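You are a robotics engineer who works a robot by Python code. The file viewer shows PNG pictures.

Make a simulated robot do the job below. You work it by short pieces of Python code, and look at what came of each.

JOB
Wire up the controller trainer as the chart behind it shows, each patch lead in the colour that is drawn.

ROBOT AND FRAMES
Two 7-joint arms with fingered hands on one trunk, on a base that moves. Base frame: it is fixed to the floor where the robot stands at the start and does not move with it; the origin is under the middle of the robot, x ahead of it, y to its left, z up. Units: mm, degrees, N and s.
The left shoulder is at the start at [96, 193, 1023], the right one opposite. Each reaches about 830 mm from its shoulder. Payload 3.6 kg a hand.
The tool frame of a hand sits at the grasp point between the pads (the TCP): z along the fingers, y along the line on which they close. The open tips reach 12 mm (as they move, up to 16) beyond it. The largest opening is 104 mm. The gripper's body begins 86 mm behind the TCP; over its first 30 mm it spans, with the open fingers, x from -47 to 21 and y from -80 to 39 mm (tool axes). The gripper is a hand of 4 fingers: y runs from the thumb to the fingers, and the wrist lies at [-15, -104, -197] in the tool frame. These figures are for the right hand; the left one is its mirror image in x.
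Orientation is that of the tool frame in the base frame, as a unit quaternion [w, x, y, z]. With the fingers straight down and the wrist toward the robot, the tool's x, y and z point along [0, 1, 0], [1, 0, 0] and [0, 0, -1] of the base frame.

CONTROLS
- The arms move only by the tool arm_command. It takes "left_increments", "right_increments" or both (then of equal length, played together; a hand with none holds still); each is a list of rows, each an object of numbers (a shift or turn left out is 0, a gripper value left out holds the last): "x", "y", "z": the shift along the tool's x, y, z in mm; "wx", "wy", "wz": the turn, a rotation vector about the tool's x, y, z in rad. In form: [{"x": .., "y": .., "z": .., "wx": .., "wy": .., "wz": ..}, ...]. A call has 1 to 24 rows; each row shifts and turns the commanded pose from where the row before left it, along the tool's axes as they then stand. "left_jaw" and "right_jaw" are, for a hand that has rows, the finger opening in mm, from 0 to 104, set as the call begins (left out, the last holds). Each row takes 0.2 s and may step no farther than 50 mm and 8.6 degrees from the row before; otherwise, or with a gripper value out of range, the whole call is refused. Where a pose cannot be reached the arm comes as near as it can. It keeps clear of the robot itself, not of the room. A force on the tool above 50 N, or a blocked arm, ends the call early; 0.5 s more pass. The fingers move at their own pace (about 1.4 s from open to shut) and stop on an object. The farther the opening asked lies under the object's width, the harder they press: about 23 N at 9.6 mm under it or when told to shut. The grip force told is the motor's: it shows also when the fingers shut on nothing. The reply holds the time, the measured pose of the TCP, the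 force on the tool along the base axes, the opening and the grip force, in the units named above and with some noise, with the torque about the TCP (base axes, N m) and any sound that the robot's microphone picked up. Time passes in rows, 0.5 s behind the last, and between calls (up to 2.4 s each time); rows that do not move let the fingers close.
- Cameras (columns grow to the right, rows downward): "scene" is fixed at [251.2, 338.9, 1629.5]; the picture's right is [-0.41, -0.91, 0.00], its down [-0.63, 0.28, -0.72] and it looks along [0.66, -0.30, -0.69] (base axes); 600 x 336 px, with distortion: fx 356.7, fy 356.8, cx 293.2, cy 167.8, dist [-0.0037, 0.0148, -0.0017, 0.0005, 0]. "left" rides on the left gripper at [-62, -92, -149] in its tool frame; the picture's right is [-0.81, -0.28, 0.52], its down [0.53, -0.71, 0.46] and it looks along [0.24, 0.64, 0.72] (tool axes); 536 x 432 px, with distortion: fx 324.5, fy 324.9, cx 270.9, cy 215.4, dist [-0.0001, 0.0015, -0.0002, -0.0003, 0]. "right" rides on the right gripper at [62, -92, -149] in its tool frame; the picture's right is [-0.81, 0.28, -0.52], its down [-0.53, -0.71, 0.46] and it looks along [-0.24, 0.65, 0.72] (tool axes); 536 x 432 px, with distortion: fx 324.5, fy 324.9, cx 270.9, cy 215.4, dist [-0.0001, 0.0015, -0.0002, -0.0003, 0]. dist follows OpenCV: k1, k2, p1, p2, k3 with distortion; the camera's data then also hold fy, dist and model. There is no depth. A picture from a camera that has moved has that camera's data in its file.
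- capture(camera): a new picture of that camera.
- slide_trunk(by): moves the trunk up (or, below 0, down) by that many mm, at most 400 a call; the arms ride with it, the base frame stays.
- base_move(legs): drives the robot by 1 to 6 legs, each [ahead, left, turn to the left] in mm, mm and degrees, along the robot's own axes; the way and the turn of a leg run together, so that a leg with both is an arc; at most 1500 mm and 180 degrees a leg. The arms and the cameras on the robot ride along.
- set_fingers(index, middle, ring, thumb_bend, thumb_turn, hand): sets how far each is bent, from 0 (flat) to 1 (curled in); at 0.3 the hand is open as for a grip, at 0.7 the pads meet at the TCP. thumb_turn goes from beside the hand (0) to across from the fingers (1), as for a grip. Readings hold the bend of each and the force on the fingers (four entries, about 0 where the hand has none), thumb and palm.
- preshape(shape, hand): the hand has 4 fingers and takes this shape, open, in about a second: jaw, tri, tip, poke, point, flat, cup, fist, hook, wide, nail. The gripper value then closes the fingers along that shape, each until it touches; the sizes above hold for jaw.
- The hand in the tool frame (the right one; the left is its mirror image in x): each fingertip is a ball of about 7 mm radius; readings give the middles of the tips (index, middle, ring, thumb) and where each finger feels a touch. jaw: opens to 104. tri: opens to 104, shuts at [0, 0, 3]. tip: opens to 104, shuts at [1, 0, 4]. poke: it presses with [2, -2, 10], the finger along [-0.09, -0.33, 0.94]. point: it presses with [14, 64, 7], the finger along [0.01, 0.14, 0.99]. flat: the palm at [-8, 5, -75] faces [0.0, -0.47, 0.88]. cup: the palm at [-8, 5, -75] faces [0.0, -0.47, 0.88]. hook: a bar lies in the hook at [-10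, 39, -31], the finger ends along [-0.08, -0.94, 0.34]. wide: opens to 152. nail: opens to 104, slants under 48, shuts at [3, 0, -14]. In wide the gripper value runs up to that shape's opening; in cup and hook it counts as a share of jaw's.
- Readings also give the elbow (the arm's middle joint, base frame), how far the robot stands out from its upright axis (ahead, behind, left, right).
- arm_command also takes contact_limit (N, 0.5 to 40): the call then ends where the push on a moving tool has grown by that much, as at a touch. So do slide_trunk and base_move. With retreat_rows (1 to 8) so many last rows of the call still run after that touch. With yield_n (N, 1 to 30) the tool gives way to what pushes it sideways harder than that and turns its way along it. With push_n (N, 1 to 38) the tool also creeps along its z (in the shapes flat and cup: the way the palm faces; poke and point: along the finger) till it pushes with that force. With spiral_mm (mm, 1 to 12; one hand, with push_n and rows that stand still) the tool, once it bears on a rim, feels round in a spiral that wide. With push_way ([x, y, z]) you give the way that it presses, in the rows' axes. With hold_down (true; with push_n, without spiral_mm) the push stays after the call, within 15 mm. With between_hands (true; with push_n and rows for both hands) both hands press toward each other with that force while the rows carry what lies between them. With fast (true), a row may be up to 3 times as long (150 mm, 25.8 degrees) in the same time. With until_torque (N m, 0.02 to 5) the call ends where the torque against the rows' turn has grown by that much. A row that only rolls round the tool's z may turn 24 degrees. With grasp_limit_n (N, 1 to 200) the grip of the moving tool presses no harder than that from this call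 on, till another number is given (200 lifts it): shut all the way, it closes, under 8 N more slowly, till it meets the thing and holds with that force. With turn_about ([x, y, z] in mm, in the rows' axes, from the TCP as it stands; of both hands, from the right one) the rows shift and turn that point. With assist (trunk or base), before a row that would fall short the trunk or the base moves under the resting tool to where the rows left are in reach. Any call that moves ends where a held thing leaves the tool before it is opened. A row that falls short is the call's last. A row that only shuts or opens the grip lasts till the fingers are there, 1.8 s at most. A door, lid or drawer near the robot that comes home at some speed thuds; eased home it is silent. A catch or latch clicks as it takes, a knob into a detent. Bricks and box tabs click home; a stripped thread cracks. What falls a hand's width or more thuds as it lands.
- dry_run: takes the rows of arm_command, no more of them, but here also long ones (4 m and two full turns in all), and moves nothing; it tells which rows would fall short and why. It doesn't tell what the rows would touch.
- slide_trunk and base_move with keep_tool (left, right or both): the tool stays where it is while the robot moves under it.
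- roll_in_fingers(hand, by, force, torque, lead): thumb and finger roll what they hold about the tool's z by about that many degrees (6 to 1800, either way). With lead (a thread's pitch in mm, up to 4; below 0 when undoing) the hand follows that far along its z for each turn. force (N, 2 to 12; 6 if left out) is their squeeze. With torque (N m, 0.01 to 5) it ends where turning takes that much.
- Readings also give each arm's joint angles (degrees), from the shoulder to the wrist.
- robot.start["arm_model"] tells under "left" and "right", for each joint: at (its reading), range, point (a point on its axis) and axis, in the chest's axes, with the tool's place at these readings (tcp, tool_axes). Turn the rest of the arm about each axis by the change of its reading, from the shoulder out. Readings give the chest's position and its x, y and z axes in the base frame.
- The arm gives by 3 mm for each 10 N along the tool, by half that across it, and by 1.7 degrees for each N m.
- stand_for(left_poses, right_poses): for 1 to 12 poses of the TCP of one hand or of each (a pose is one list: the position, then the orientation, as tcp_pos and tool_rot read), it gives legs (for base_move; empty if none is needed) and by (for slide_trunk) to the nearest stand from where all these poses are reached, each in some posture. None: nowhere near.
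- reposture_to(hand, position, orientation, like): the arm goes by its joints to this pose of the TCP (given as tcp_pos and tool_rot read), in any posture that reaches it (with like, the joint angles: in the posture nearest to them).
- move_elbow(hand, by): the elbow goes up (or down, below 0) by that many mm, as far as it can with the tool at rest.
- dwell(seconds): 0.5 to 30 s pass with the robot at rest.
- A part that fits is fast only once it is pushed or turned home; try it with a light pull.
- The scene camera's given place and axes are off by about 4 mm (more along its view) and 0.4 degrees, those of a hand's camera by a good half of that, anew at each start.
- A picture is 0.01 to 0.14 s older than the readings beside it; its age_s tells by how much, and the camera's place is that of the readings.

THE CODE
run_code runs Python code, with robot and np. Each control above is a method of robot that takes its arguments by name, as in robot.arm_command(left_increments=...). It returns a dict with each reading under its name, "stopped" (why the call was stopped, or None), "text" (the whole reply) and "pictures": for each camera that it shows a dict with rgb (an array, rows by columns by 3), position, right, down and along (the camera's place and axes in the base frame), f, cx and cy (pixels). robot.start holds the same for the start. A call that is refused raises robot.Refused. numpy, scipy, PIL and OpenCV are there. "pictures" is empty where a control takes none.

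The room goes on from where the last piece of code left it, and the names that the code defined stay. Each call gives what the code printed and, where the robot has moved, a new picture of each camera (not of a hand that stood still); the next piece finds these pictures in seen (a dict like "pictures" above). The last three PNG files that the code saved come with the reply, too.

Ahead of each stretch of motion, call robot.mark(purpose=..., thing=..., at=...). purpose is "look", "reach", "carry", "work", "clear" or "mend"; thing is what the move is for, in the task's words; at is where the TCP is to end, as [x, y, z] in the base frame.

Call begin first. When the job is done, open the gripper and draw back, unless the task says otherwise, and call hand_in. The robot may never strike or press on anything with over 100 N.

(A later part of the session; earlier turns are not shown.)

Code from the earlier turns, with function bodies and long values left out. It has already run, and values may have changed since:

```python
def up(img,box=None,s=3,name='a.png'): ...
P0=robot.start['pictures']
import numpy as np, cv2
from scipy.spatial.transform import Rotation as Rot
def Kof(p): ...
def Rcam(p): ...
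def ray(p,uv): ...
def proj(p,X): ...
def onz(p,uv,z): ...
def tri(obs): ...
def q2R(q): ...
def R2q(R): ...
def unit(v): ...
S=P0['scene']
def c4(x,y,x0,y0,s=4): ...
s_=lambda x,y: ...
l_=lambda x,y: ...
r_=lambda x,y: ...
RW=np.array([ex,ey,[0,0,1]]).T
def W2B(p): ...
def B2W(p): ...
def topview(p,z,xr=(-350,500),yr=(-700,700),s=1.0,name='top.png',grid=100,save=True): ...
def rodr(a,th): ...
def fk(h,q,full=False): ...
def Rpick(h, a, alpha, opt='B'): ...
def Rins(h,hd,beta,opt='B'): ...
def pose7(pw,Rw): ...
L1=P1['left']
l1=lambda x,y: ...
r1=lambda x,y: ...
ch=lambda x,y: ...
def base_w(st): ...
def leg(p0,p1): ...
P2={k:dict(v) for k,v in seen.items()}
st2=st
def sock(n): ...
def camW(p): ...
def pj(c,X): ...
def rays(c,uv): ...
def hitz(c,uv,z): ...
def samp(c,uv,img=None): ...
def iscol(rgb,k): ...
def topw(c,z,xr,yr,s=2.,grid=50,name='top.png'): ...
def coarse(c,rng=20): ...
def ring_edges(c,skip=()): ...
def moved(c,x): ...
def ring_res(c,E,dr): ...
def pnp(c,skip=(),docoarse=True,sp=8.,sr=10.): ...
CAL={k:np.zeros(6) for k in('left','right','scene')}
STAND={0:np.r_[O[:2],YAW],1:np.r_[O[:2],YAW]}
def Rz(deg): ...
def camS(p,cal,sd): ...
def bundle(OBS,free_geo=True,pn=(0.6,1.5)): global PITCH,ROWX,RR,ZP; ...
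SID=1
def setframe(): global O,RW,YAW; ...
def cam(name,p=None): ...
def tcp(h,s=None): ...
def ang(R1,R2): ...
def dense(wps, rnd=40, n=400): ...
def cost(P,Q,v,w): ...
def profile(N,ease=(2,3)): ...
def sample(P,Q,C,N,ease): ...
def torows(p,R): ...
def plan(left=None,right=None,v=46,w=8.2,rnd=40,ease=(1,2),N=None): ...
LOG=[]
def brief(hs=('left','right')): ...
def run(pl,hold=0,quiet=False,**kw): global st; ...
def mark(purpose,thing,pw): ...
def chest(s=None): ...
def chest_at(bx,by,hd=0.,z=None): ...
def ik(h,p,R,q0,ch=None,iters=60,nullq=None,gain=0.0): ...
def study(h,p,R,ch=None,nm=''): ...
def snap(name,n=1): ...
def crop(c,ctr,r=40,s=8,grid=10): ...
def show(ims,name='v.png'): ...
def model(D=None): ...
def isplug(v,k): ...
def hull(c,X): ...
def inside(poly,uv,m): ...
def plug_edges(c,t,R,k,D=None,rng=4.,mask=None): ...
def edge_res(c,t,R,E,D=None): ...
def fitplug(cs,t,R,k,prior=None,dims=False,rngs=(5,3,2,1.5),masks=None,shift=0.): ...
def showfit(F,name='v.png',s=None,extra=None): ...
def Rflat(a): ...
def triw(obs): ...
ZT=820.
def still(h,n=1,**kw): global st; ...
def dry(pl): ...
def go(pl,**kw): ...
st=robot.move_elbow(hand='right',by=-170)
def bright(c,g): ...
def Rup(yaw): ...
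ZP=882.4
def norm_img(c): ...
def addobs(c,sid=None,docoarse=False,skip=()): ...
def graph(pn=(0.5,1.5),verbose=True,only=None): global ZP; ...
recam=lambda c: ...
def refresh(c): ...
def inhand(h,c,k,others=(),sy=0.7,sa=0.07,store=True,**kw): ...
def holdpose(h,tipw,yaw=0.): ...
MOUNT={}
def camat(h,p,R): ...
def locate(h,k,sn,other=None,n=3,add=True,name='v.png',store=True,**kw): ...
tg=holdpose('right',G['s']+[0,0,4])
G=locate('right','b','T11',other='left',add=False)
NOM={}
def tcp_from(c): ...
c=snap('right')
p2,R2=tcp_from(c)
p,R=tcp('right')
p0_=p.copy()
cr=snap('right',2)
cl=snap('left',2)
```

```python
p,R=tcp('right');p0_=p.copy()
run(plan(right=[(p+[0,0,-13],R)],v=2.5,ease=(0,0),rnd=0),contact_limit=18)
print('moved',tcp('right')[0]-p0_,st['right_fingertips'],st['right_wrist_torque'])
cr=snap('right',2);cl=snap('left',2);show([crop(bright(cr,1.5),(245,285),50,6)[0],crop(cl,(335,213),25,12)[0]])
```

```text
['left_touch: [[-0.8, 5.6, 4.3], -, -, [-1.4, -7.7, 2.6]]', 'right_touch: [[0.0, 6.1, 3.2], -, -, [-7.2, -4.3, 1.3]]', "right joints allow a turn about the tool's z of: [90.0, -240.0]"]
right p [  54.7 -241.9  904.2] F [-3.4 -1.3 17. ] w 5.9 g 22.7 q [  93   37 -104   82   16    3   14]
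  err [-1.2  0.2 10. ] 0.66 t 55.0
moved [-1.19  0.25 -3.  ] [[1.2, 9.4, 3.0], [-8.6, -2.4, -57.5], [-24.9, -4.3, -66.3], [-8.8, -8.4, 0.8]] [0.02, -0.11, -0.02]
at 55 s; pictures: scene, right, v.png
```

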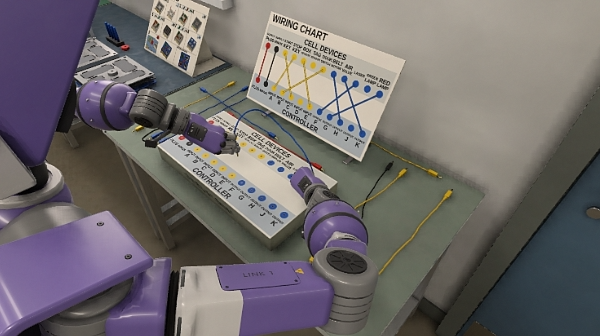

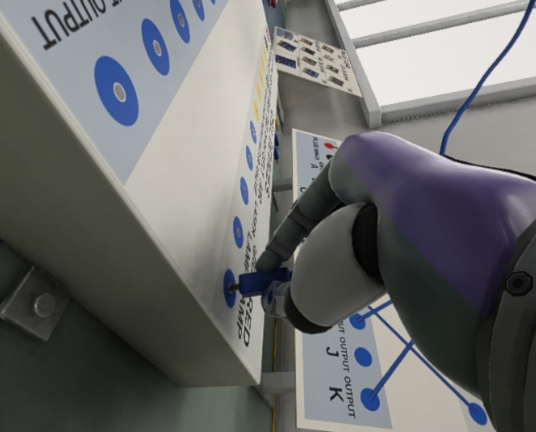

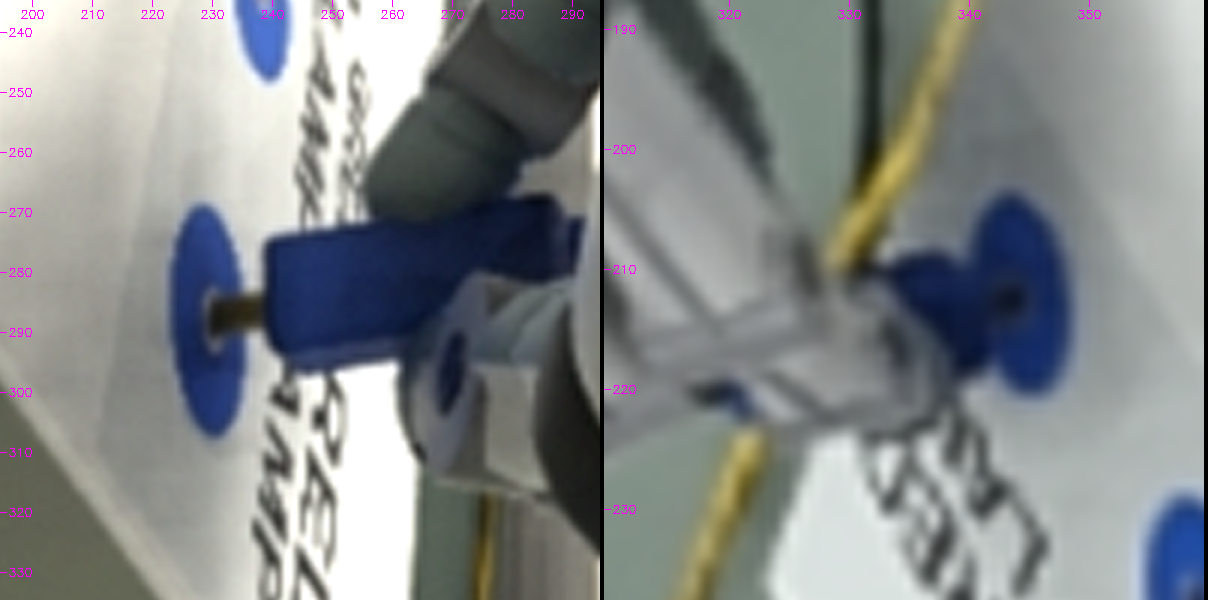

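```python
def pcam(h,n=3):
    c=norm_img(snap(h,n));cP=pnp(c,docoarse=False,sp=1.0,sr=2.5);return cP if cP is not None else c
crP=pcam('right');clP=pcam('left');s=sock('T11')
for yw in(-15,0,15):
    F=fitplug([crP,clP],s+[0,0,7.5],Rup(yw),'b',prior=lambda t,R:np.r_[(t+R[:,2]*(t[2]-ZP)-s)[:2]/0.7],shift=0.3)
    print(F['t']-s,F['R'][:,2],np.degrees(np.arctan2(F['R'][1,0],F['R'][0,0])),F['n'],F['nall'])
showfit(F,extra=[s])
p,R=tcp('right');print([p+R@np.array(st['right_fingertips'][i])-s for i in(0,3)],[p+R@np.array(st['right_touch'][i])-s for i in(0,3)],st['right_bend'])
```

```text
[0.34 0.75 6.88] [-0.   -0.07 -1.  ] 17.68570466814424 [39, 8] [39, 8]
[0.35 0.75 6.88] [-0.   -0.07 -1.  ] 17.68816280919468 [39, 7] [39, 7]
[0.35 0.76 6.89] [-0.   -0.07 -1.  ] 17.665152167438553 [41, 7] [41, 7]
[array([-4.08,  9.93, 23.5 ]), array([ 1.63, -9.4 , 27.38])] [array([-3.07,  6.57, 23.35]), array([ 0.82, -5.07, 26.96])] [0.69, 1.0, 1.0, 0.68, 1.0]
at 55 s; pictures: v.png
```

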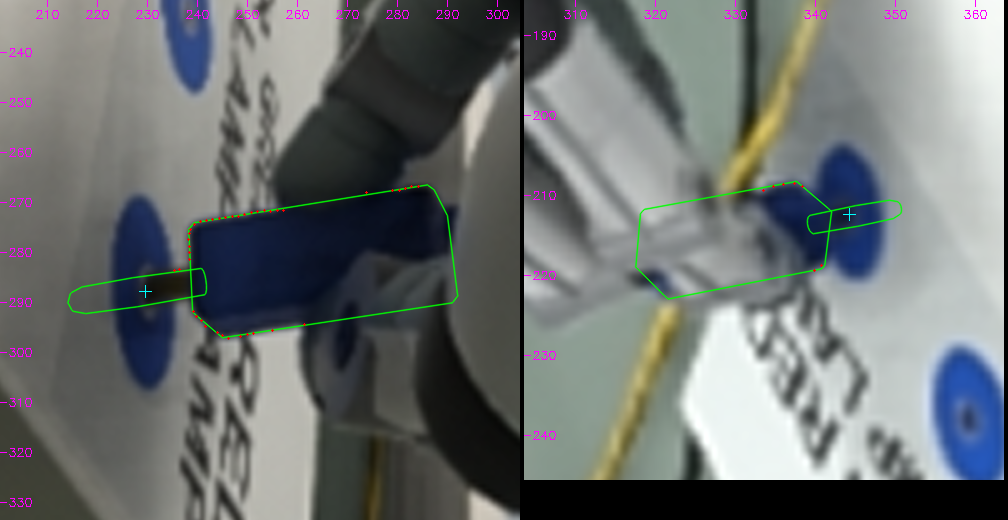

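```python
def nudge(h,d,N=2,**kw):
    p,R=tcp(h);run(plan(**{h:[(p+np.array(d,float),R)]},N=N,ease=(0,0)),quiet=True,**kw)
    print('moved',(tcp(h)[0]-p).round(1),'F',(RW.T@np.array(st[h+'_ft_force'])).round(1),'T',(RW.T@np.array(st[h+'_wrist_torque'])).round(2),'w',st[h+'_gripper_width'],st[h+'_grasp_force'],st[h+'_fingertips'][0],st[h+'_fingertips'][3])
nudge('right',[-1.2,-1.8,0],N=3)
cr=snap('right',2);cl=snap('left',2);show([crop(bright(cr,1.5),(245,285),50,6)[0],crop(cl,(335,213),25,12)[0]])
```

```text
['left_touch: [[-0.5, 5.0, 4.3], -, -, [-0.4, -8.0, 3.4]]', 'right_touch: [[0.3, 6.3, 2.6], -, -, [-6.4, -4.0, 1.3]]', "right joints allow a turn about the tool's z of: [90.0, -240.0]"]
moved [-3.2 -0.8 -2.1] F [-2.   0.7 14.3] T [ 0.14 -0.01 -0.03] w 5.8 22.7 [1.2, 9.4, 3.0] [-8.8, -8.4, 0.8]
at 56 s; pictures: scene, v.png
```

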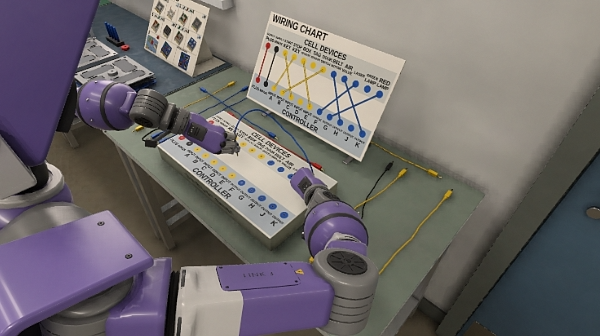

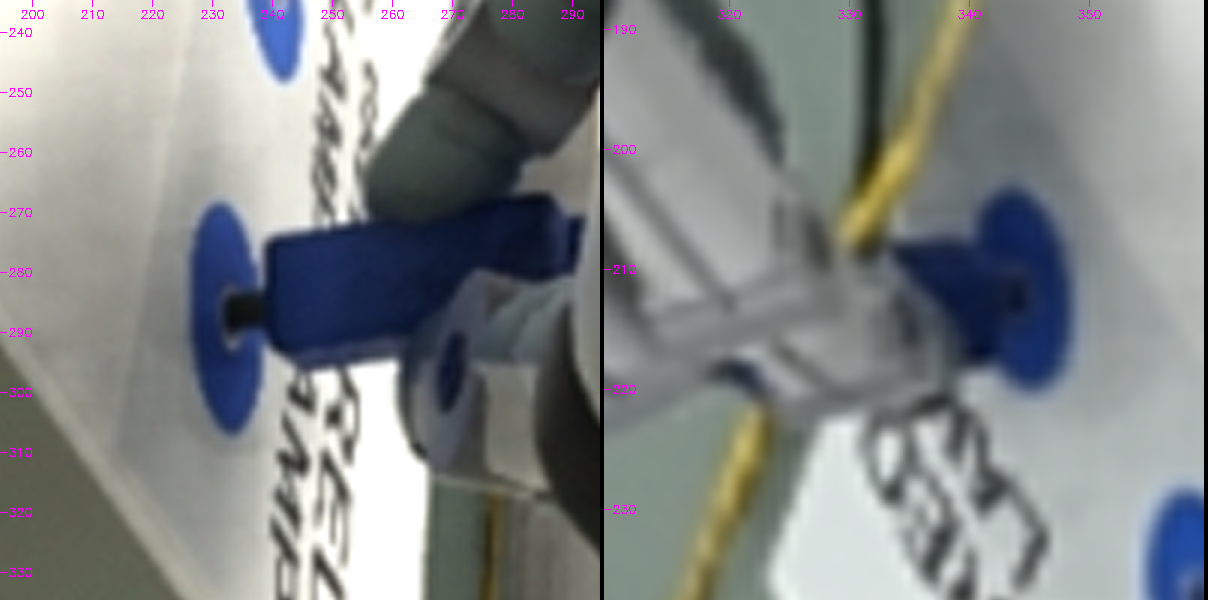

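```python
def push(h,N=18,n=8,**kw):
    global st
    p,R=tcp(h);way=R.T@np.array([0,0,-1.])
    st=robot.arm_command(**{h+'_increments':[dict(x=0.)]*n},push_n=N,push_way=[float(v) for v in way],**kw);LOG.append((SID,st))
    print(st['stopped'],[l for l in st['text'].split('\n') if 'sound' in l or 'click' in l or 'push' in l or 'heard' in l])
    print('moved',(tcp(h)[0]-p).round(1),'turn %.1f'%ang(R,tcp(h)[1]),'F',(RW.T@np.array(st[h+'_ft_force'])).round(1),'T',(RW.T@np.array(st[h+'_wrist_torque'])).round(2),'w',st[h+'_gripper_width'],st[h+'_grasp_force'],st[h+'_fingertips'][0],st[h+'_fingertips'][3],'t',st['time'])
push('right',18,7,yield_n=1)
print(st['text'][-500:])
cr=snap('right',2);cl=snap('left',2);show([crop(bright(cr,1.5),(245,285),50,6)[0],crop(cl,(335,213),25,12)[0]])
```

```text
None ['heard: snap']
moved [ 1.3  1.  -5.8] turn 0.2 F [ 0.7  1.  13. ] T [ 0.15 -0.04 -0.02] w 5.8 23.5 [1.2, 9.4, 3.0] [-9.7, -7.2, 1.2] t 57.9
1.2]]
right_touch: [[0.2, 5.9, 3.0], -, -, [-7.8, -4.7, 0.7]]
right_joint angles: [91.5, 37.3, -103.1, 81.7, 15.8, 3.4, 13.0]
right_elbow: [453.6, 177.7, 1153.8]
right joints allow a turn about the tool's z of: [80.0, -240.0]
trunk travel left (down, up): [-470.0, 66.0]
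robot x, y, heading: [675.4, 585.7, -68.3]
stands out: [634.0, 260.0, 533.0, 432.0]
chest position: [687.6, 561.4, 1250.2]
chest axes: [[0.3476, -0.8705, -0.3483], [0.9287, 0.3709, -0.0001], [0.1293, -0.3234, 0.9374]]
heard: snap
at 58 s; pictures: scene, right, v.png
```

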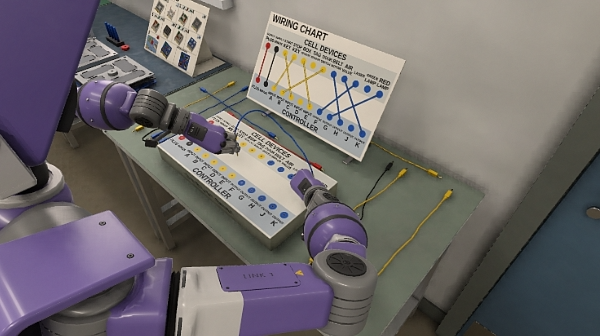

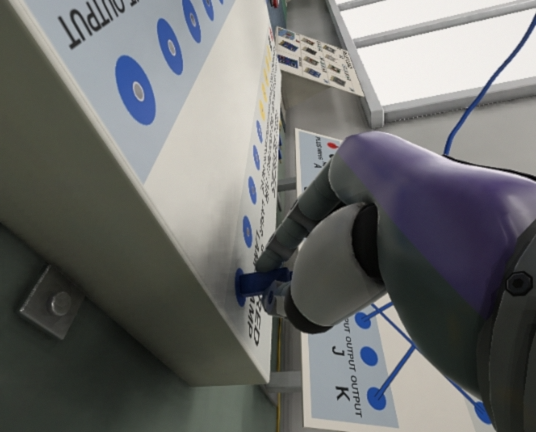

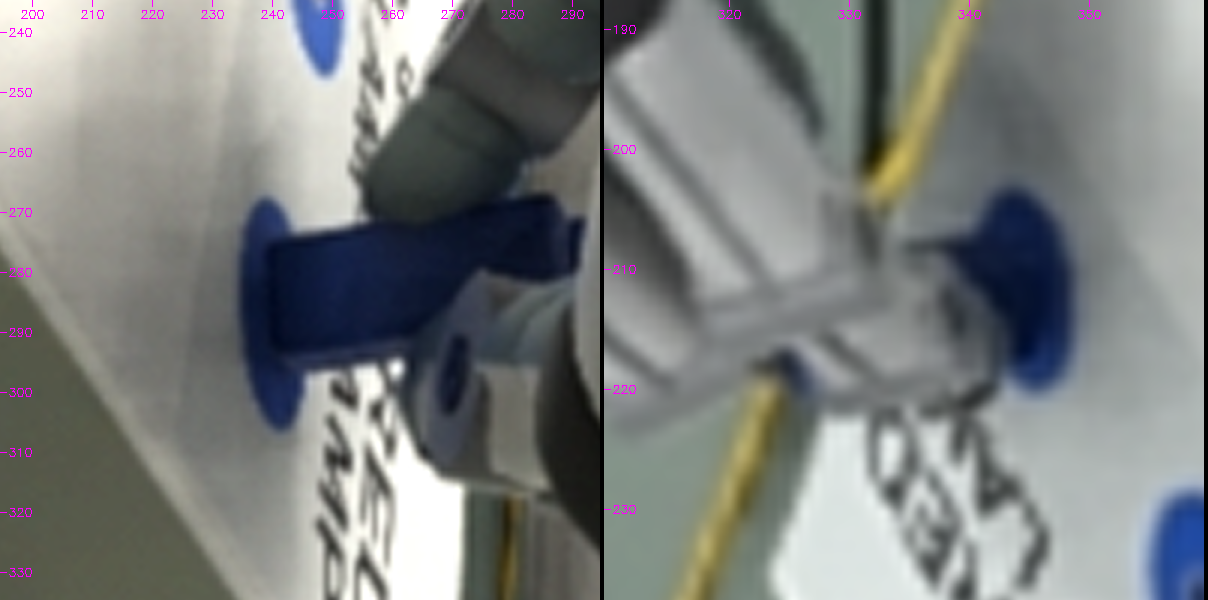

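```python
mark('work','light pull on the blue plug',tcp('right')[0])
nudge('right',[0,0,8],N=4,contact_limit=17)
cr=snap('right',2);cl=snap('left',2);show([crop(bright(cr,1.5),(245,285),50,6)[0],crop(cl,(335,213),25,12)[0]])
```

```text
['left_touch: [[-1.0, 4.7, 3.6], -, -, [-0.6, -7.0, 2.6]]', 'right_touch: [[0.9, 6.4, 2.8], -, -, [-7.6, -4.0, 0.9]]', "right joints allow a turn about the tool's z of: [90.0, -240.0]"]
moved [-1.  -1.4  2.3] F [1.8 2.9 1.5] T [ 0.09  0.04 -0.01] w 5.7 22.7 [1.2, 9.4, 3.0] [-8.9, -8.2, 2.2]
at 59 s; pictures: scene, v.png
```

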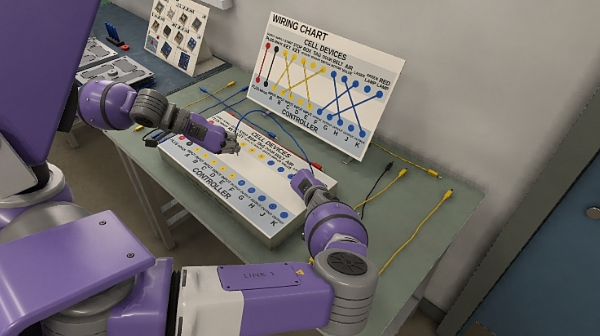

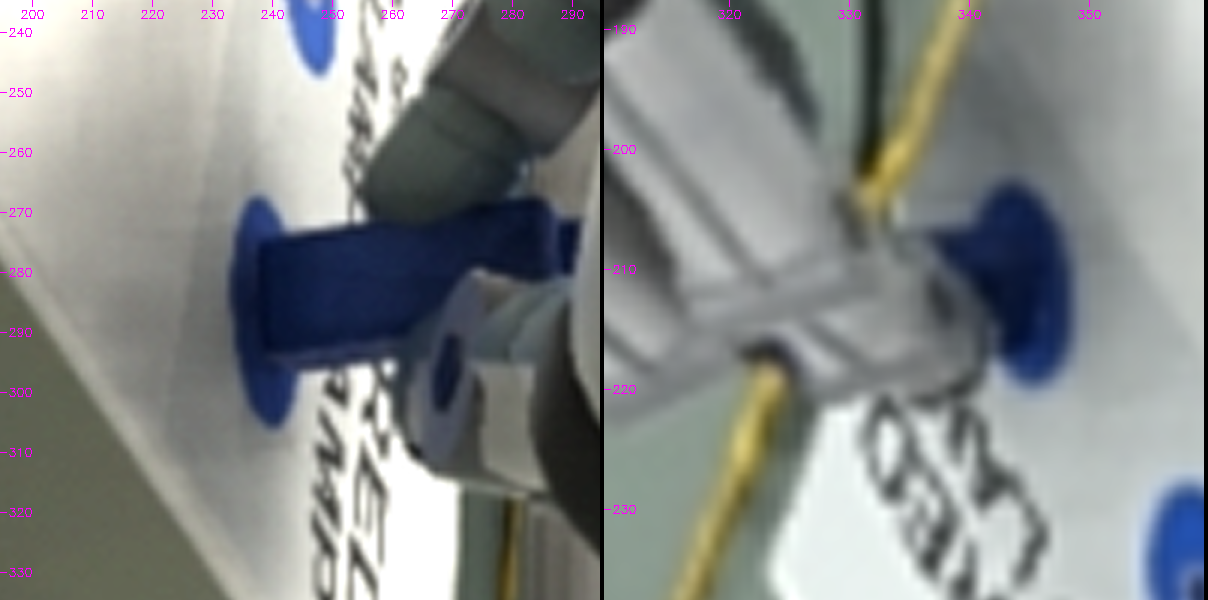

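```python
nudge('right',[0.5,0.8,3],N=2)
cr=snap('right',2);cl=snap('left',2);show([crop(bright(cr,1.5),(245,285),50,6)[0],crop(cl,(335,213),25,12)[0]])
```

```text
['left_touch: [[-1.0, 4.6, 4.1], -, -, [-0.5, -6.2, 2.9]]', 'right_touch: [[-0.3, 5.3, 2.7], -, -, [-6.4, -4.3, 1.2]]', "right joints allow a turn about the tool's z of: [90.0, -240.0]"]
moved [ 0.1 -0.1  0.5] F [ 0.5  3.4 -0.3] T [0.08 0.   0.05] w 5.6 23.1 [1.2, 9.4, 3.0] [-7.6, -9.0, 1.1]
at 60 s; pictures: scene, v.png
```

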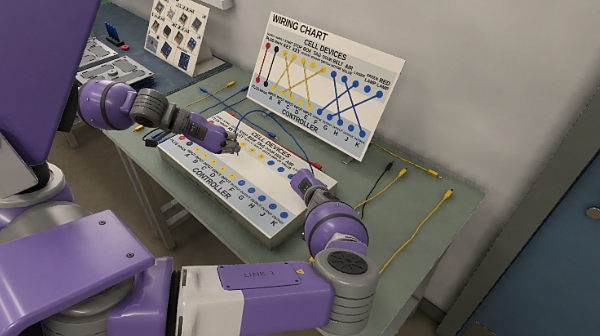

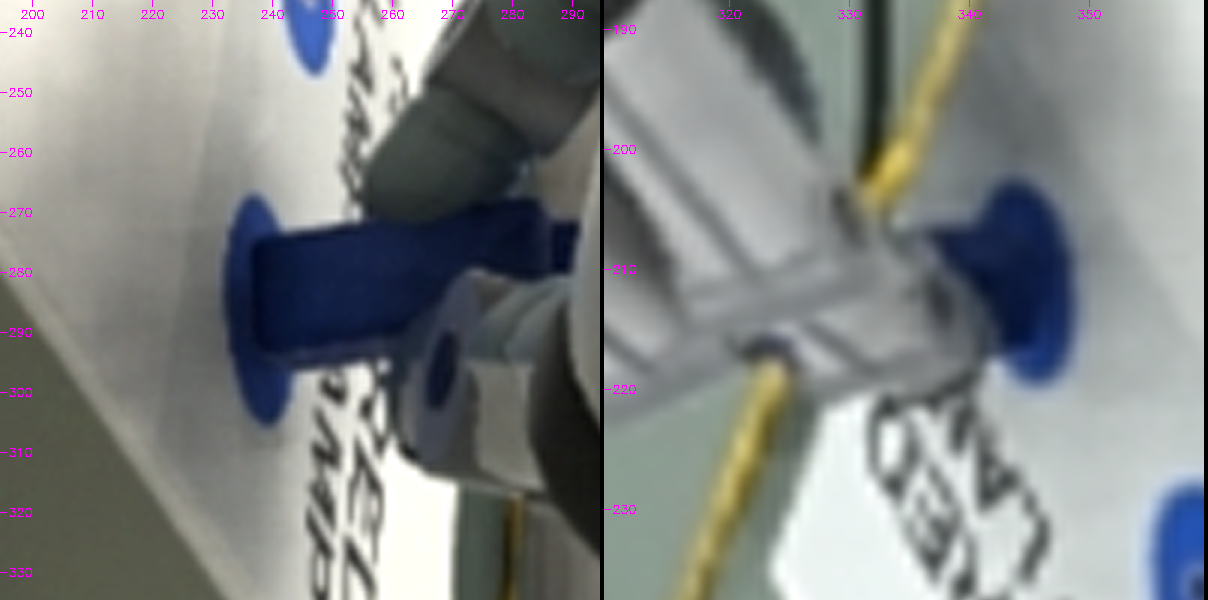

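```python
nudge('right',[0,1,5],N=2)
cr=snap('right',2);cl=snap('left',2);show([crop(bright(cr,1.5),(245,285),50,6)[0],crop(cl,(335,213),25,12)[0]])
```

```text
['left_touch: [[-1.0, 5.5, 4.3], -, -, [-0.2, -6.6, 2.3]]', 'right_touch: [[-0.3, 4.4, 2.9], -, -, [-4.7, -6.1, 1.8]]', "right joints allow a turn about the tool's z of: [90.0, -240.0]"]
moved [0.4 0.3 3.3] F [-0.7  1.6 -6.9] T [0.04 0.06 0.  ] w 5.1 22.7 [2.6, 7.8, 3.4] [-7.7, -9.9, 2.0]
at 60 s; pictures: scene, right, v.png
```

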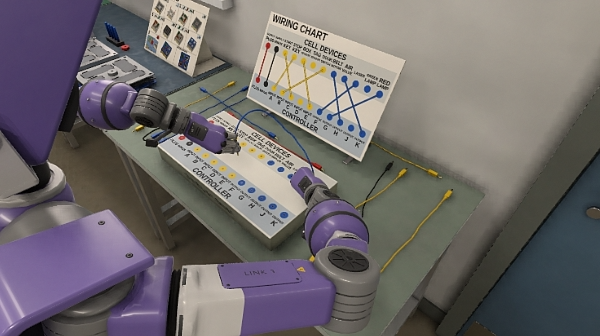

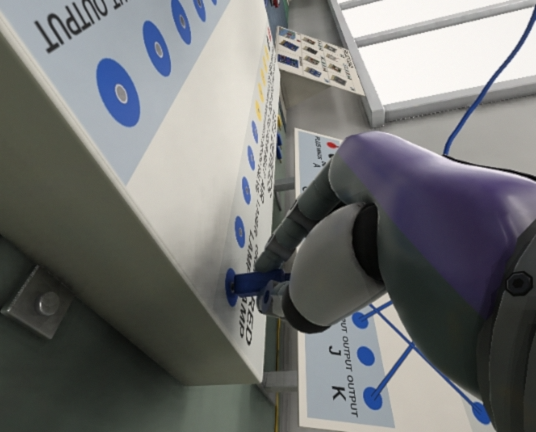

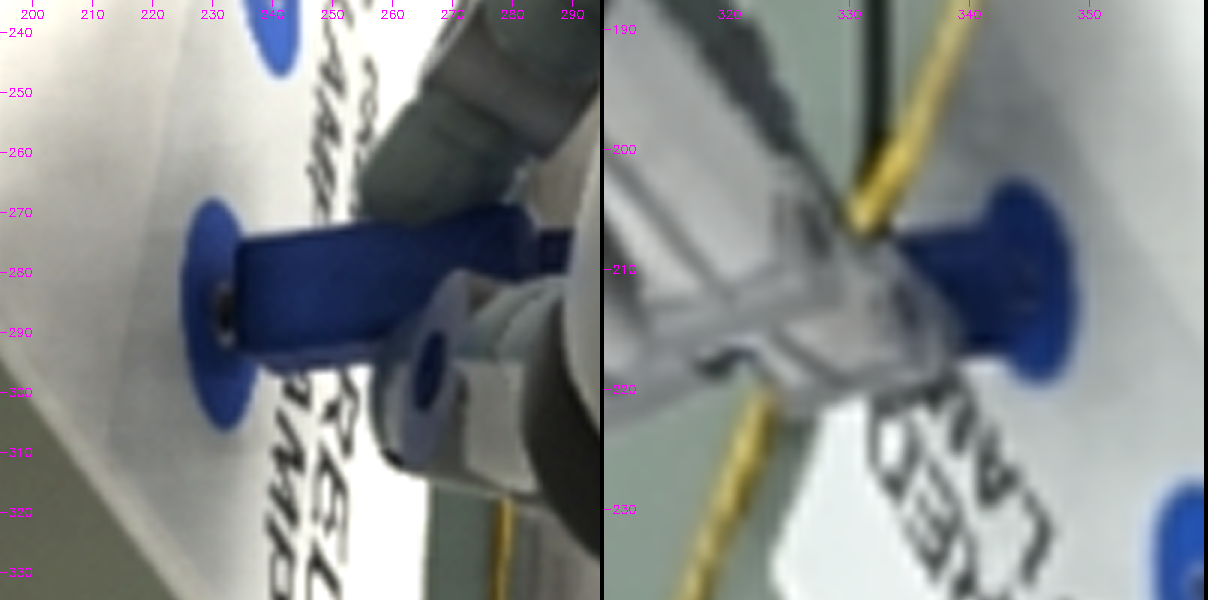

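```python
mark('work','blue plug into RED LAMP socket',tcp('right')[0]-[0,0,4])
push('right',16,6,yield_n=1)
cr=snap('right',2);cl=snap('left',2);show([crop(bright(cr,1.5),(245,285),50,6)[0],crop(cl,(335,213),25,12)[0]])
```

```text
None []
moved [ 0.7  1.1 -4.6] turn 0.3 F [-0.  -0.9 13.1] T [ 0.1  -0.02 -0.02] w 5.2 22.9 [1.1, 8.5, 3.3] [-10.2, -8.7, 0.6] t 61.8
at 62 s; pictures: scene, right, v.png
```

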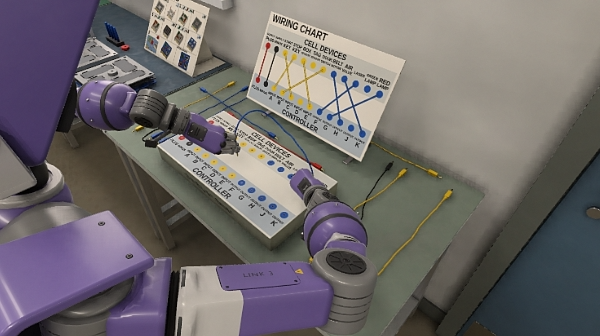

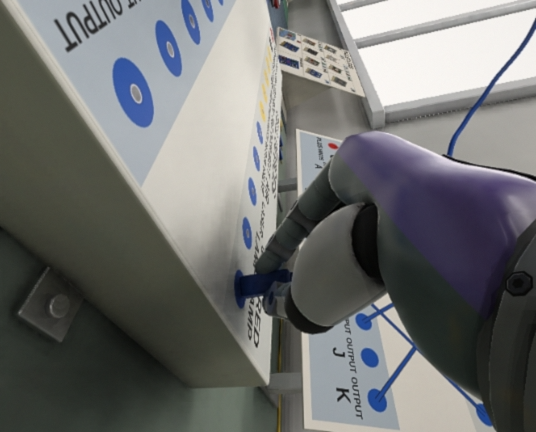

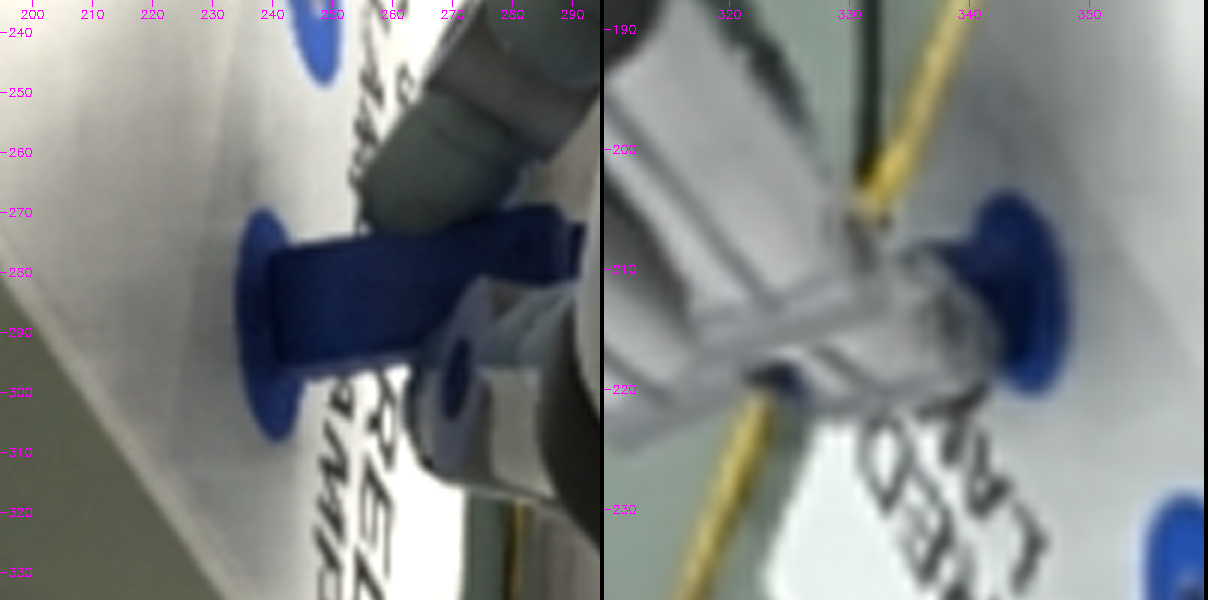

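```python
def release_plan(h,to,Rto=None,unload=6.,wait=2,back=45,via=(),v=35):
    p,R=tcp(h);hd=unit(np.r_[(R[:,2])[:2],0])
    pre=[dict(zip('xyz',map(float,R.T@np.array([0,0,unload]))))]+[dict(x=0.)]*wait
    wp=[(p-hd*back+[0,0,back*0.45],R)]+list(via)+[(np.array(to,float),R if Rto is None else Rto)]
    return pre,wp
def addpre(pl,h,pre):
    for g in('left','right'):
        if g in pl: pl[g]=(pre if g==h else [dict(x=0.)]*len(pre))+pl[g]
    pl['N']+=len(pre);return pl
graph(verbose=False)
GL=inhand('left',norm_img(snap('left',3)),'b')
Rw=Rins('right',[1,0,0],42,'A')
for to in([-90,-300,960],[-80,-290,985],[-60,-300,975]): print(to,pj(camat('right',np.array(to,float),Rw),sock('B8')+[0,0,20]))
pre,wp=release_plan('right',[-70,-290,985],Rw)
tg=holdpose('left',sock('B8')+[0,0,12])
pl=plan(right=wp,left=[(tg[0]+[-5,5,40],tg[1]),tg],v=22,rnd=25,ease=(1,3));print(dry(pl),pl['N'])
mark('carry','blue lead to OUTPUT G socket',tg[0])
run(addpre(pl,'right',pre),right_jaw=34)
G=locate('left','b','B8',other='right')
```

```text
left tip in hand [-24.8  -3.5  28.3] beta 49.6 skew -1.6 (tips -1.4) roll 0.6 pinch in plug [  3.7   0.9 -17.8] [90] [105] tipW [ -70.6  -79.5 1000.8] axis [ 0.02  0.02 -1.  ]
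[-90, -300, 960] [272.8  139.04]
[-80, -290, 985] [246.11 137.82]
[-60, -300, 975] [252.08 115.08]
True 10
['left_touch: [[-0.6, 5.5, 3.8], -, -, [-1.4, -7.6, 3.5]]', "left joints allow a turn about the tool's z of: [230.0, -80.0]", "right joints allow a turn about the tool's z of: [200.0, -20.0]"]
left p [ -65.4 -111.3  930.7] F [-0.   0.4  1.1] w 6.9 g 10.4 q [ 60  54 -65 119  34 -31 -34]
right p [ -69.9 -289.1  983.3] F [ 0.2  0.3 -0.2] w 33.2 g 0.1 q [ 121   54 -124  123   30  -23    6]
  err [0.1 1.1 1.4] 0.28 t 64.9
  err [ 0.1  0.9 -1.7] 0.76 t 64.9
left tip in hand [-26.6  -2.6  31.5] beta 48.2 skew -1.4 (tips -1.2) roll -0.3 pinch in plug [  4.1   0.  -21.3] [94, 37] [104, 37] tipW [ -58.8 -109.9  890. ] axis [ 0.02 -0.   -1.  ]
  rings 8 own ring seen True rms 0.21 socket shift [-0.4 -0.4 -0.5] tip-socket [ 1.55  0.49 10.54] tilt 1.2
at 65 s; pictures: scene, right, left, v.png
```

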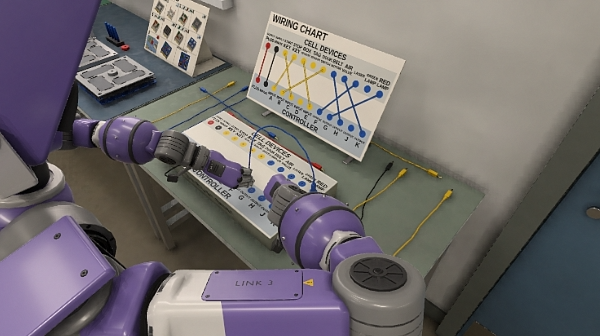

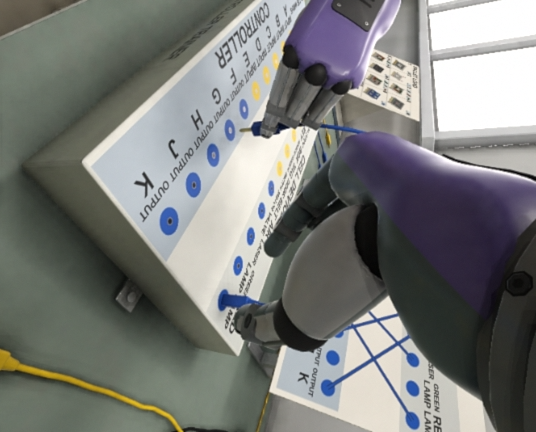

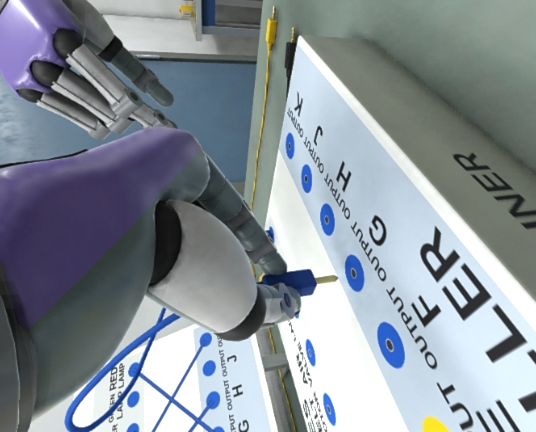

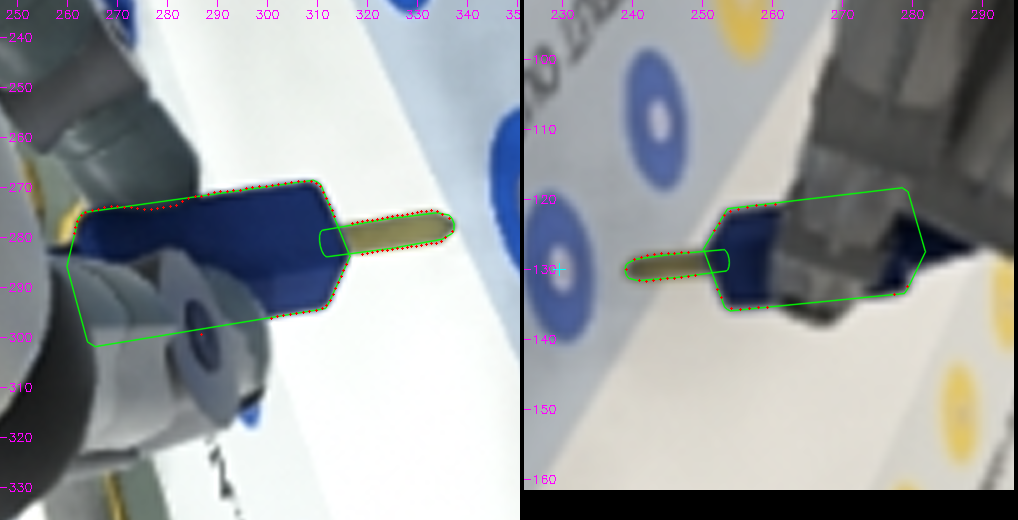

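```python
def enter(h,G,depth=11.,limit=6.,rot=True):
    p,R=tcp(h);tip=G['tip'];s=G['s'];ax=G['R'][:,2]
    v=np.cross(ax,[0,0,-1.]);Rc=Rot.from_rotvec(v).as_matrix() if rot else np.eye(3)
    f=lambda z:(s+[0,0,z]+Rc@(p-tip),Rc@R)
    h0=tip[2]-s[2];pl=plan(**{h:[f(min(3.5,h0)),f(-depth)]},v=4,w=2.5,ease=(0,0),rnd=0)
    run(pl,contact_limit=limit,quiet=True);p2,R2=tcp(h);t2=p2+R2@R.T@(tip-p)
    print('tip now',(t2-s).round(1),'F',(RW.T@np.array(st[h+'_ft_force'])).round(1),'w',st[h+'_gripper_width'],st[h+'_grasp_force'],st[h+'_fingertips'][0],st[h+'_fingertips'][3])
def look(sn,name='v.png'):
    ims=[]
    for h in('left','right'):
        c=norm_img(snap(h,2));s=sock(sn)+[0,0,12];d=(s-c['pos'])@c['R'][:,2];r=int(np.clip(9500/max(d,50),20,60));ims.append(crop(c,pj(c,s),r,max(1,int(240/r)),0)[0])
    show(ims,name)
mark('work','blue plug into OUTPUT G socket',tcp('left')[0]-[0,0,27])
enter('left',G);look('B8')
```

```text
['left_touch: [[-3.2, 4.2, 4.2], -, -, [-2.5, -8.2, 2.8]]', "left joints allow a turn about the tool's z of: [230.0, -70.0]"]
tip now [  1.6  -0.7 -10.4] F [-0.1  0.2  2.4] w 7.7 21.8 [-4.5, 7.9, 2.5] [-1.0, -13.1, 3.0]
at 67 s; pictures: scene, left, v.png
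```

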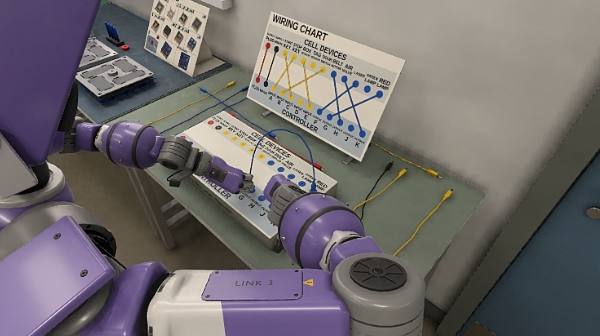

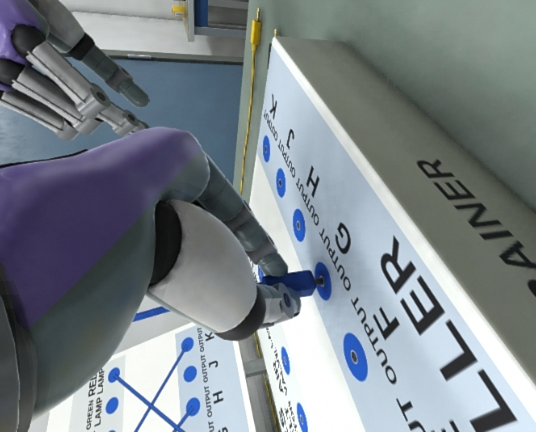

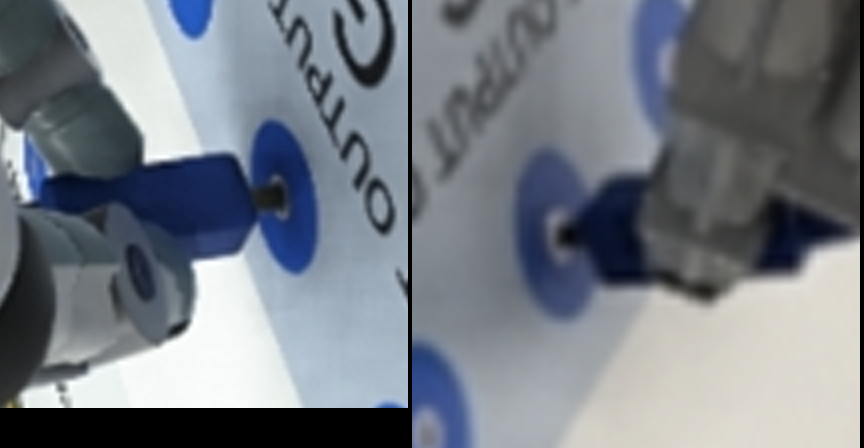

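```python
push('left',17,7,yield_n=1);look('B8')
```

```text
None []
moved [-3.5 -0.7 -7.2] turn 0.8 F [-2.9  1.3 16. ] T [-0.08 -0.03  0.01] w 6.5 23.1 [-1.4, 7.5, 2.3] [5.6, -11.9, 1.2] t 68.5
at 69 s; pictures: scene, left, v.png
```

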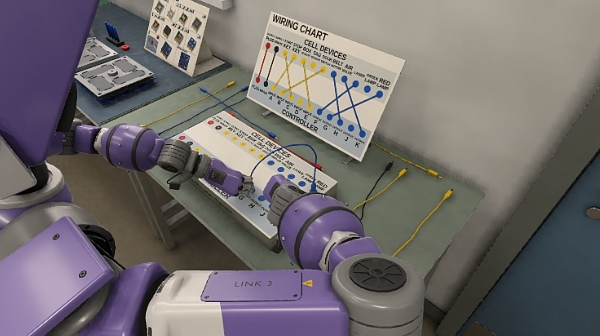

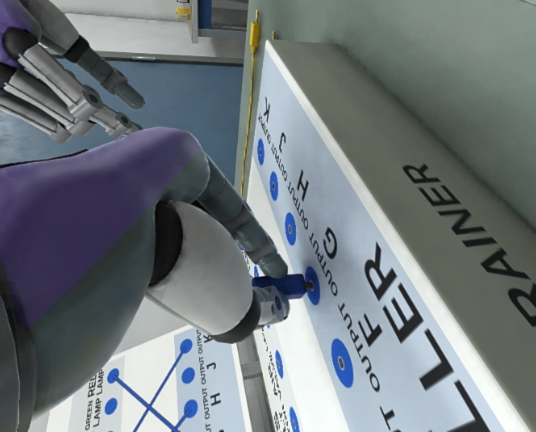

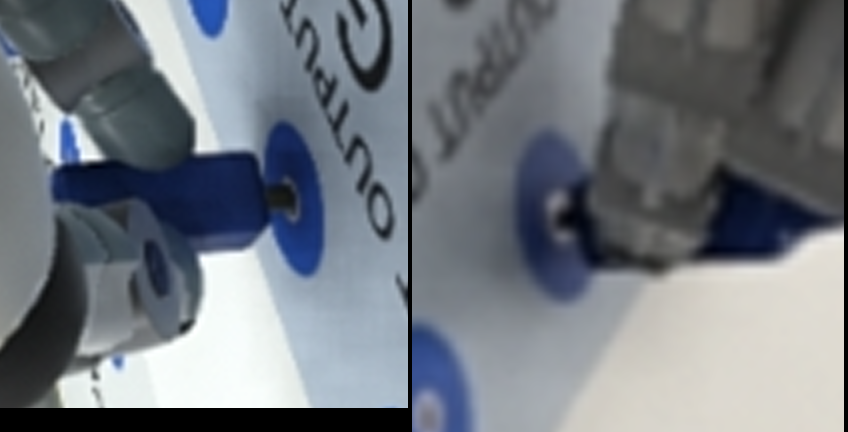

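```python
def seat(h,sn,k,gap=6.,yaw=0.,name='v.png'):
    cs=[pcam('left'),pcam('right')];s=sock(sn);best=None
    for yw in(yaw-12,yaw+12):
        F=fitplug(cs,s+[0,0,gap],Rup(yw),k,prior=lambda t,R:np.r_[(t+R[:,2]*(t[2]-ZP)-s)[:2]/0.7,R[:2,2]/0.1],shift=0.3)
        if best is None or sum(F['n'])>sum(best['n']): best=F
    F=best;c=cs[0 if h=='left' else 1];p,R=tcp(h);p=c['pos']-R@MOUNT[h][0]
    Fw=RW.T@np.array(st[h+'_ft_force']);T=RW.T@np.array(st[h+'_wrist_torque']);r=(p-s+[0,0,6])/1000
    print('gap %.1f'%(F['t'][2]-ZP),'top leans',(-F['R'][:2,2]).round(3),'yaw %.0f'%np.degrees(np.arctan2(F['R'][1,0],F['R'][0,0])),F['n'],'tips',[(p+R@np.array(st[h+'_fingertips'][i])-s).round(1) for i in(0,3)],'M on tool at socket',(T+np.cross(r,Fw)).round(2))
    if name: showfit(F,name,extra=[s])
    return F
F=seat('left','B8','b')
```

```text
gap 5.7 top leans [-0.02 -0.06] yaw -12 [40, 8] tips [array([ -6.5, -10.8,  19.2]), array([-2.7,  8.8, 24.5])] M on tool at socket [-0.17  0.   -0.01]
at 69 s; pictures: v.png
```

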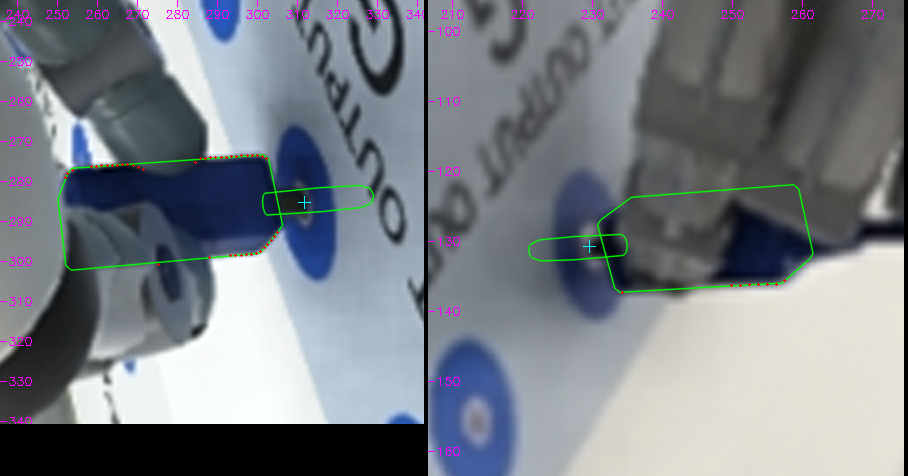

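```python
def pushmove(h,N,d,n=3,hold=3,**kw):
    global st
    p,R=tcp(h);way=R.T@np.array([0,0,-1.]);r=dict(zip('xyz',map(float,R.T@np.array(d,float)/n)))
    st=robot.arm_command(**{h+'_increments':[r]*n+[dict(x=0.)]*hold},push_n=N,push_way=[float(v) for v in way],**kw);LOG.append((SID,st))
    print(st['stopped'],[l for l in st['text'].split('\n') if 'heard' in l or 'push' in l])
    print('moved',(tcp(h)[0]-p).round(1),'turn %.1f'%ang(R,tcp(h)[1]),'F',(RW.T@np.array(st[h+'_ft_force'])).round(1),'T',(RW.T@np.array(st[h+'_wrist_torque'])).round(2),'w',st[h+'_gripper_width'],st[h+'_grasp_force'],st[h+'_fingertips'][0],st[h+'_fingertips'][3],'t',st['time'])
    return 'snap' in st['text']
pushmove('left',17,[0,3,0]);F=seat('left','B8','b',gap=2,yaw=-10)
```

```text
None ['heard: snap']
moved [ 0.3  1.5 -5.8] turn 0.3 F [-1.2 -2.1 14. ] T [-0.14 -0.01  0.01] w 6.5 23.1 [-1.4, 7.5, 2.3] [5.6, -11.9, 1.2] t 70.5
gap 0.7 top leans [-0.01 -0.02] yaw -12 [33, 7] tips [array([ -6.6, -10. ,  15.1]), array([-2.7,  9.6, 20.4])] M on tool at socket [-0.13  0.06  0.02]
at 70 s; pictures: scene, left, v.png
```

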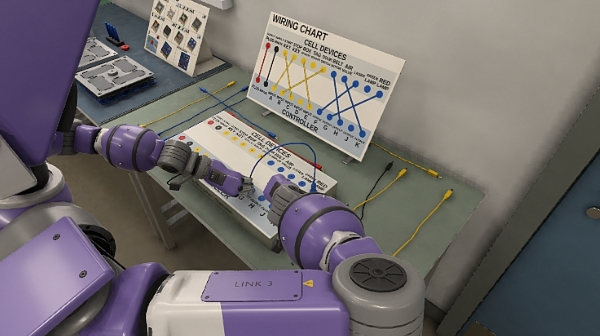

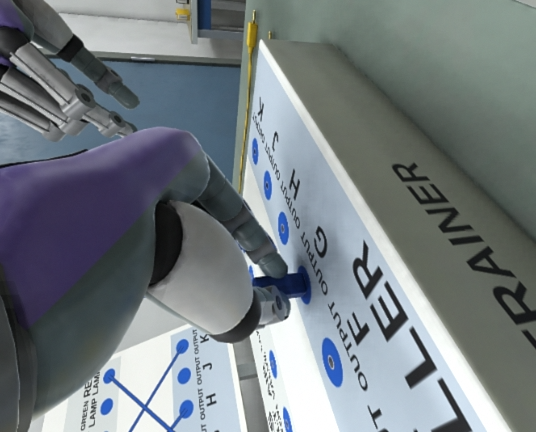

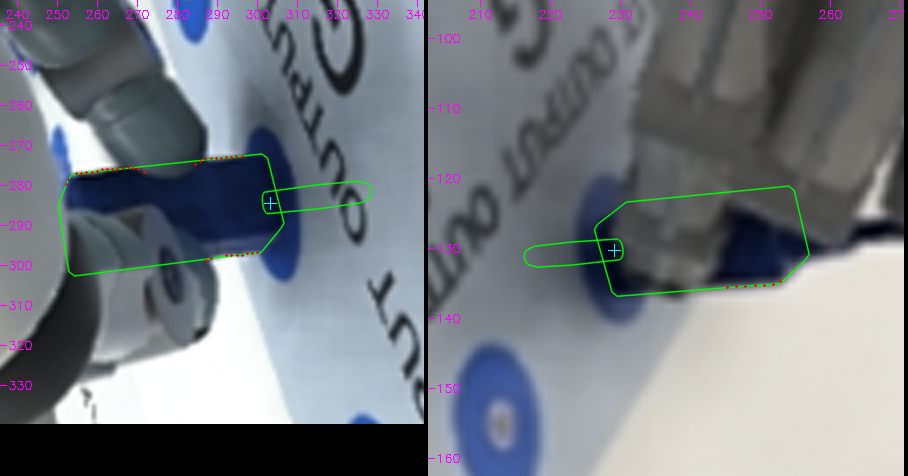

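```python
cS=cam('scene',S);cL1=camS(L1,CAL['left'],STAND[0]);c2=cam('left',P2['left'])
for nm,uv in dict(B2L=s_(360,112),B2R=s_(675,319),Y4n=s_(90,289),B3n=s_(152,317),B4n=s_(184,340),Y4f=s_(503,87),Y1n=s_(982,958),Y1f=s_(1369,517),Y2f=s_(1188,432),Kf=s_(1132,403),Y3=s_(1327,470),redR=s_(856,440)).items(): print(nm,hitz(cS,uv,ZT+6).round())
def best(h,p,R,ch,q0s=([60,40,-30,90,60,-60,40],[90,40,-90,70,40,-60,60],[80,30,-60,60,100,-90,90])):
    o=[]
    for q0 in q0s:
        q,e,m,ps=ik(h,p,R,q0,ch,gain=0.5)
        if e<1.5 and q[5]<10: o.append((m,q,ps))
    return max(o,key=lambda t:t[0]) if o else None
def table(h,p,R,bys,bxs=(-480,-430,-380),zs=(1249,1130),hds=(0,)):
    for hd in hds:
      for z in zs:
        for bx in bxs:
            row=[]
            for by in bys:
                b=best(h,p,R,chest_at(bx,by,hd,z));row.append('%3d(j4 %3d j6 %4d)'%(b[0],b[1][3],b[1][5]) if b else '        -         ')
            print(hd,z,bx,' '.join(row))
print('B2 left plug, right hand');table('right',[205,495,830],Rpick('right',[0,1,0],45,'A'),(250,350,450,550))
print('B3 near, right hand');table('right',[-85,378,830],Rpick('right',[-1,0,0],45,'A'),(200,300,400,500))
print('B3 near, left hand');table('left',[-85,378,830],Rpick('left',[-1,0,0],45,'A'),(200,300,400,500))
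```

```text
B2L [219. 543. 826.]
B2R [203.  45. 826.]
Y4n [-137.  467.  826.]
B3n [-119.  389.  826.]
B4n [-116.  339.  826.]
Y4f [359. 472. 826.]
Y1n [ -96. -514.  826.]
Y1f [ 401. -518.  826.]
Y2f [ 389. -366.  826.]
Kf [ 388. -313.  826.]
Y3 [ 426. -470.  826.]
redR [ 194. -174.  826.]
B2 left plug, right hand
0 1249 -480         -                  -                  -           15(j4  17 j6  -38)
0 1249 -430         -           20(j4  35 j6  -16)  37(j4  51 j6  -19)  46(j4  55 j6  -27)
0 1249 -380   9(j4  34 j6  -17)  29(j4  60 j6  -24)  45(j4  70 j6  -21)  58(j4  73 j6  -16)
0 1130 -480         -           27(j4  53 j6  -32)  41(j4  65 j6  -34)  53(j4  68 j6  -36)
0 1130 -430  16(j4  53 j6  -34)  33(j4  72 j6  -39)  48(j4  82 j6  -37)  59(j4  84 j6  -33)
0 1130 -380  21(j4  71 j6  -44)  37(j4  87 j6  -46)  47(j4  96 j6  -42)  45(j4  98 j6  -33)
B3 near, right hand
0 1249 -480         -           19(j4  30 j6  -88)  24(j4  46 j6  -90)  19(j4  48 j6  -95)
0 1249 -430  11(j4  33 j6  -79)  31(j4  57 j6  -81)  30(j4  67 j6  -84)  26(j4  68 j6  -88)
0 1249 -380  20(j4  57 j6  -73)  37(j4  74 j6  -75)  36(j4  82 j6  -78)  32(j4  83 j6  -82)
0 1130 -480  18(j4  52 j6  -82)  30(j4  70 j6  -84)  27(j4  78 j6  -87)  22(j4  79 j6  -92)
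0 1130 -430  24(j4  71 j6  -76)  35(j4  85 j6  -79)  32(j4  93 j6  -82)  27(j4  94 j6  -87)
0 1130 -380  28(j4  84 j6  -71)  40(j4  98 j6  -74)  37(j4 105 j6  -77)  32(j4 106 j6  -82)
B3 near, left hand
0 1249 -480  15(j4  44 j6  -99)  21(j4  48 j6  -93)  25(j4  41 j6  -89)         -         
0 1249 -430  23(j4  65 j6  -91)  28(j4  68 j6  -86)  32(j4  64 j6  -82)  23(j4  49 j6  -80)
0 1249 -380  28(j4  80 j6  -86)  34(j4  83 j6  -80)  37(j4  79 j6  -77)  30(j4  67 j6  -74)
0 1130 -480  18(j4  77 j6  -96)  24(j4  80 j6  -90)  28(j4  76 j6  -86)  28(j4  64 j6  -83)
0 1130 -430  23(j4  92 j6  -91)  29(j4  94 j6  -85)  34(j4  90 j6  -80)  33(j4  80 j6  -78)
0 1130 -380  29(j4 104 j6  -85)  35(j4 107 j6  -79)  39(j4 103 j6  -75)  37(j4  93 j6  -72)
at 70 s; pictures: none, as the robot has not moved
```

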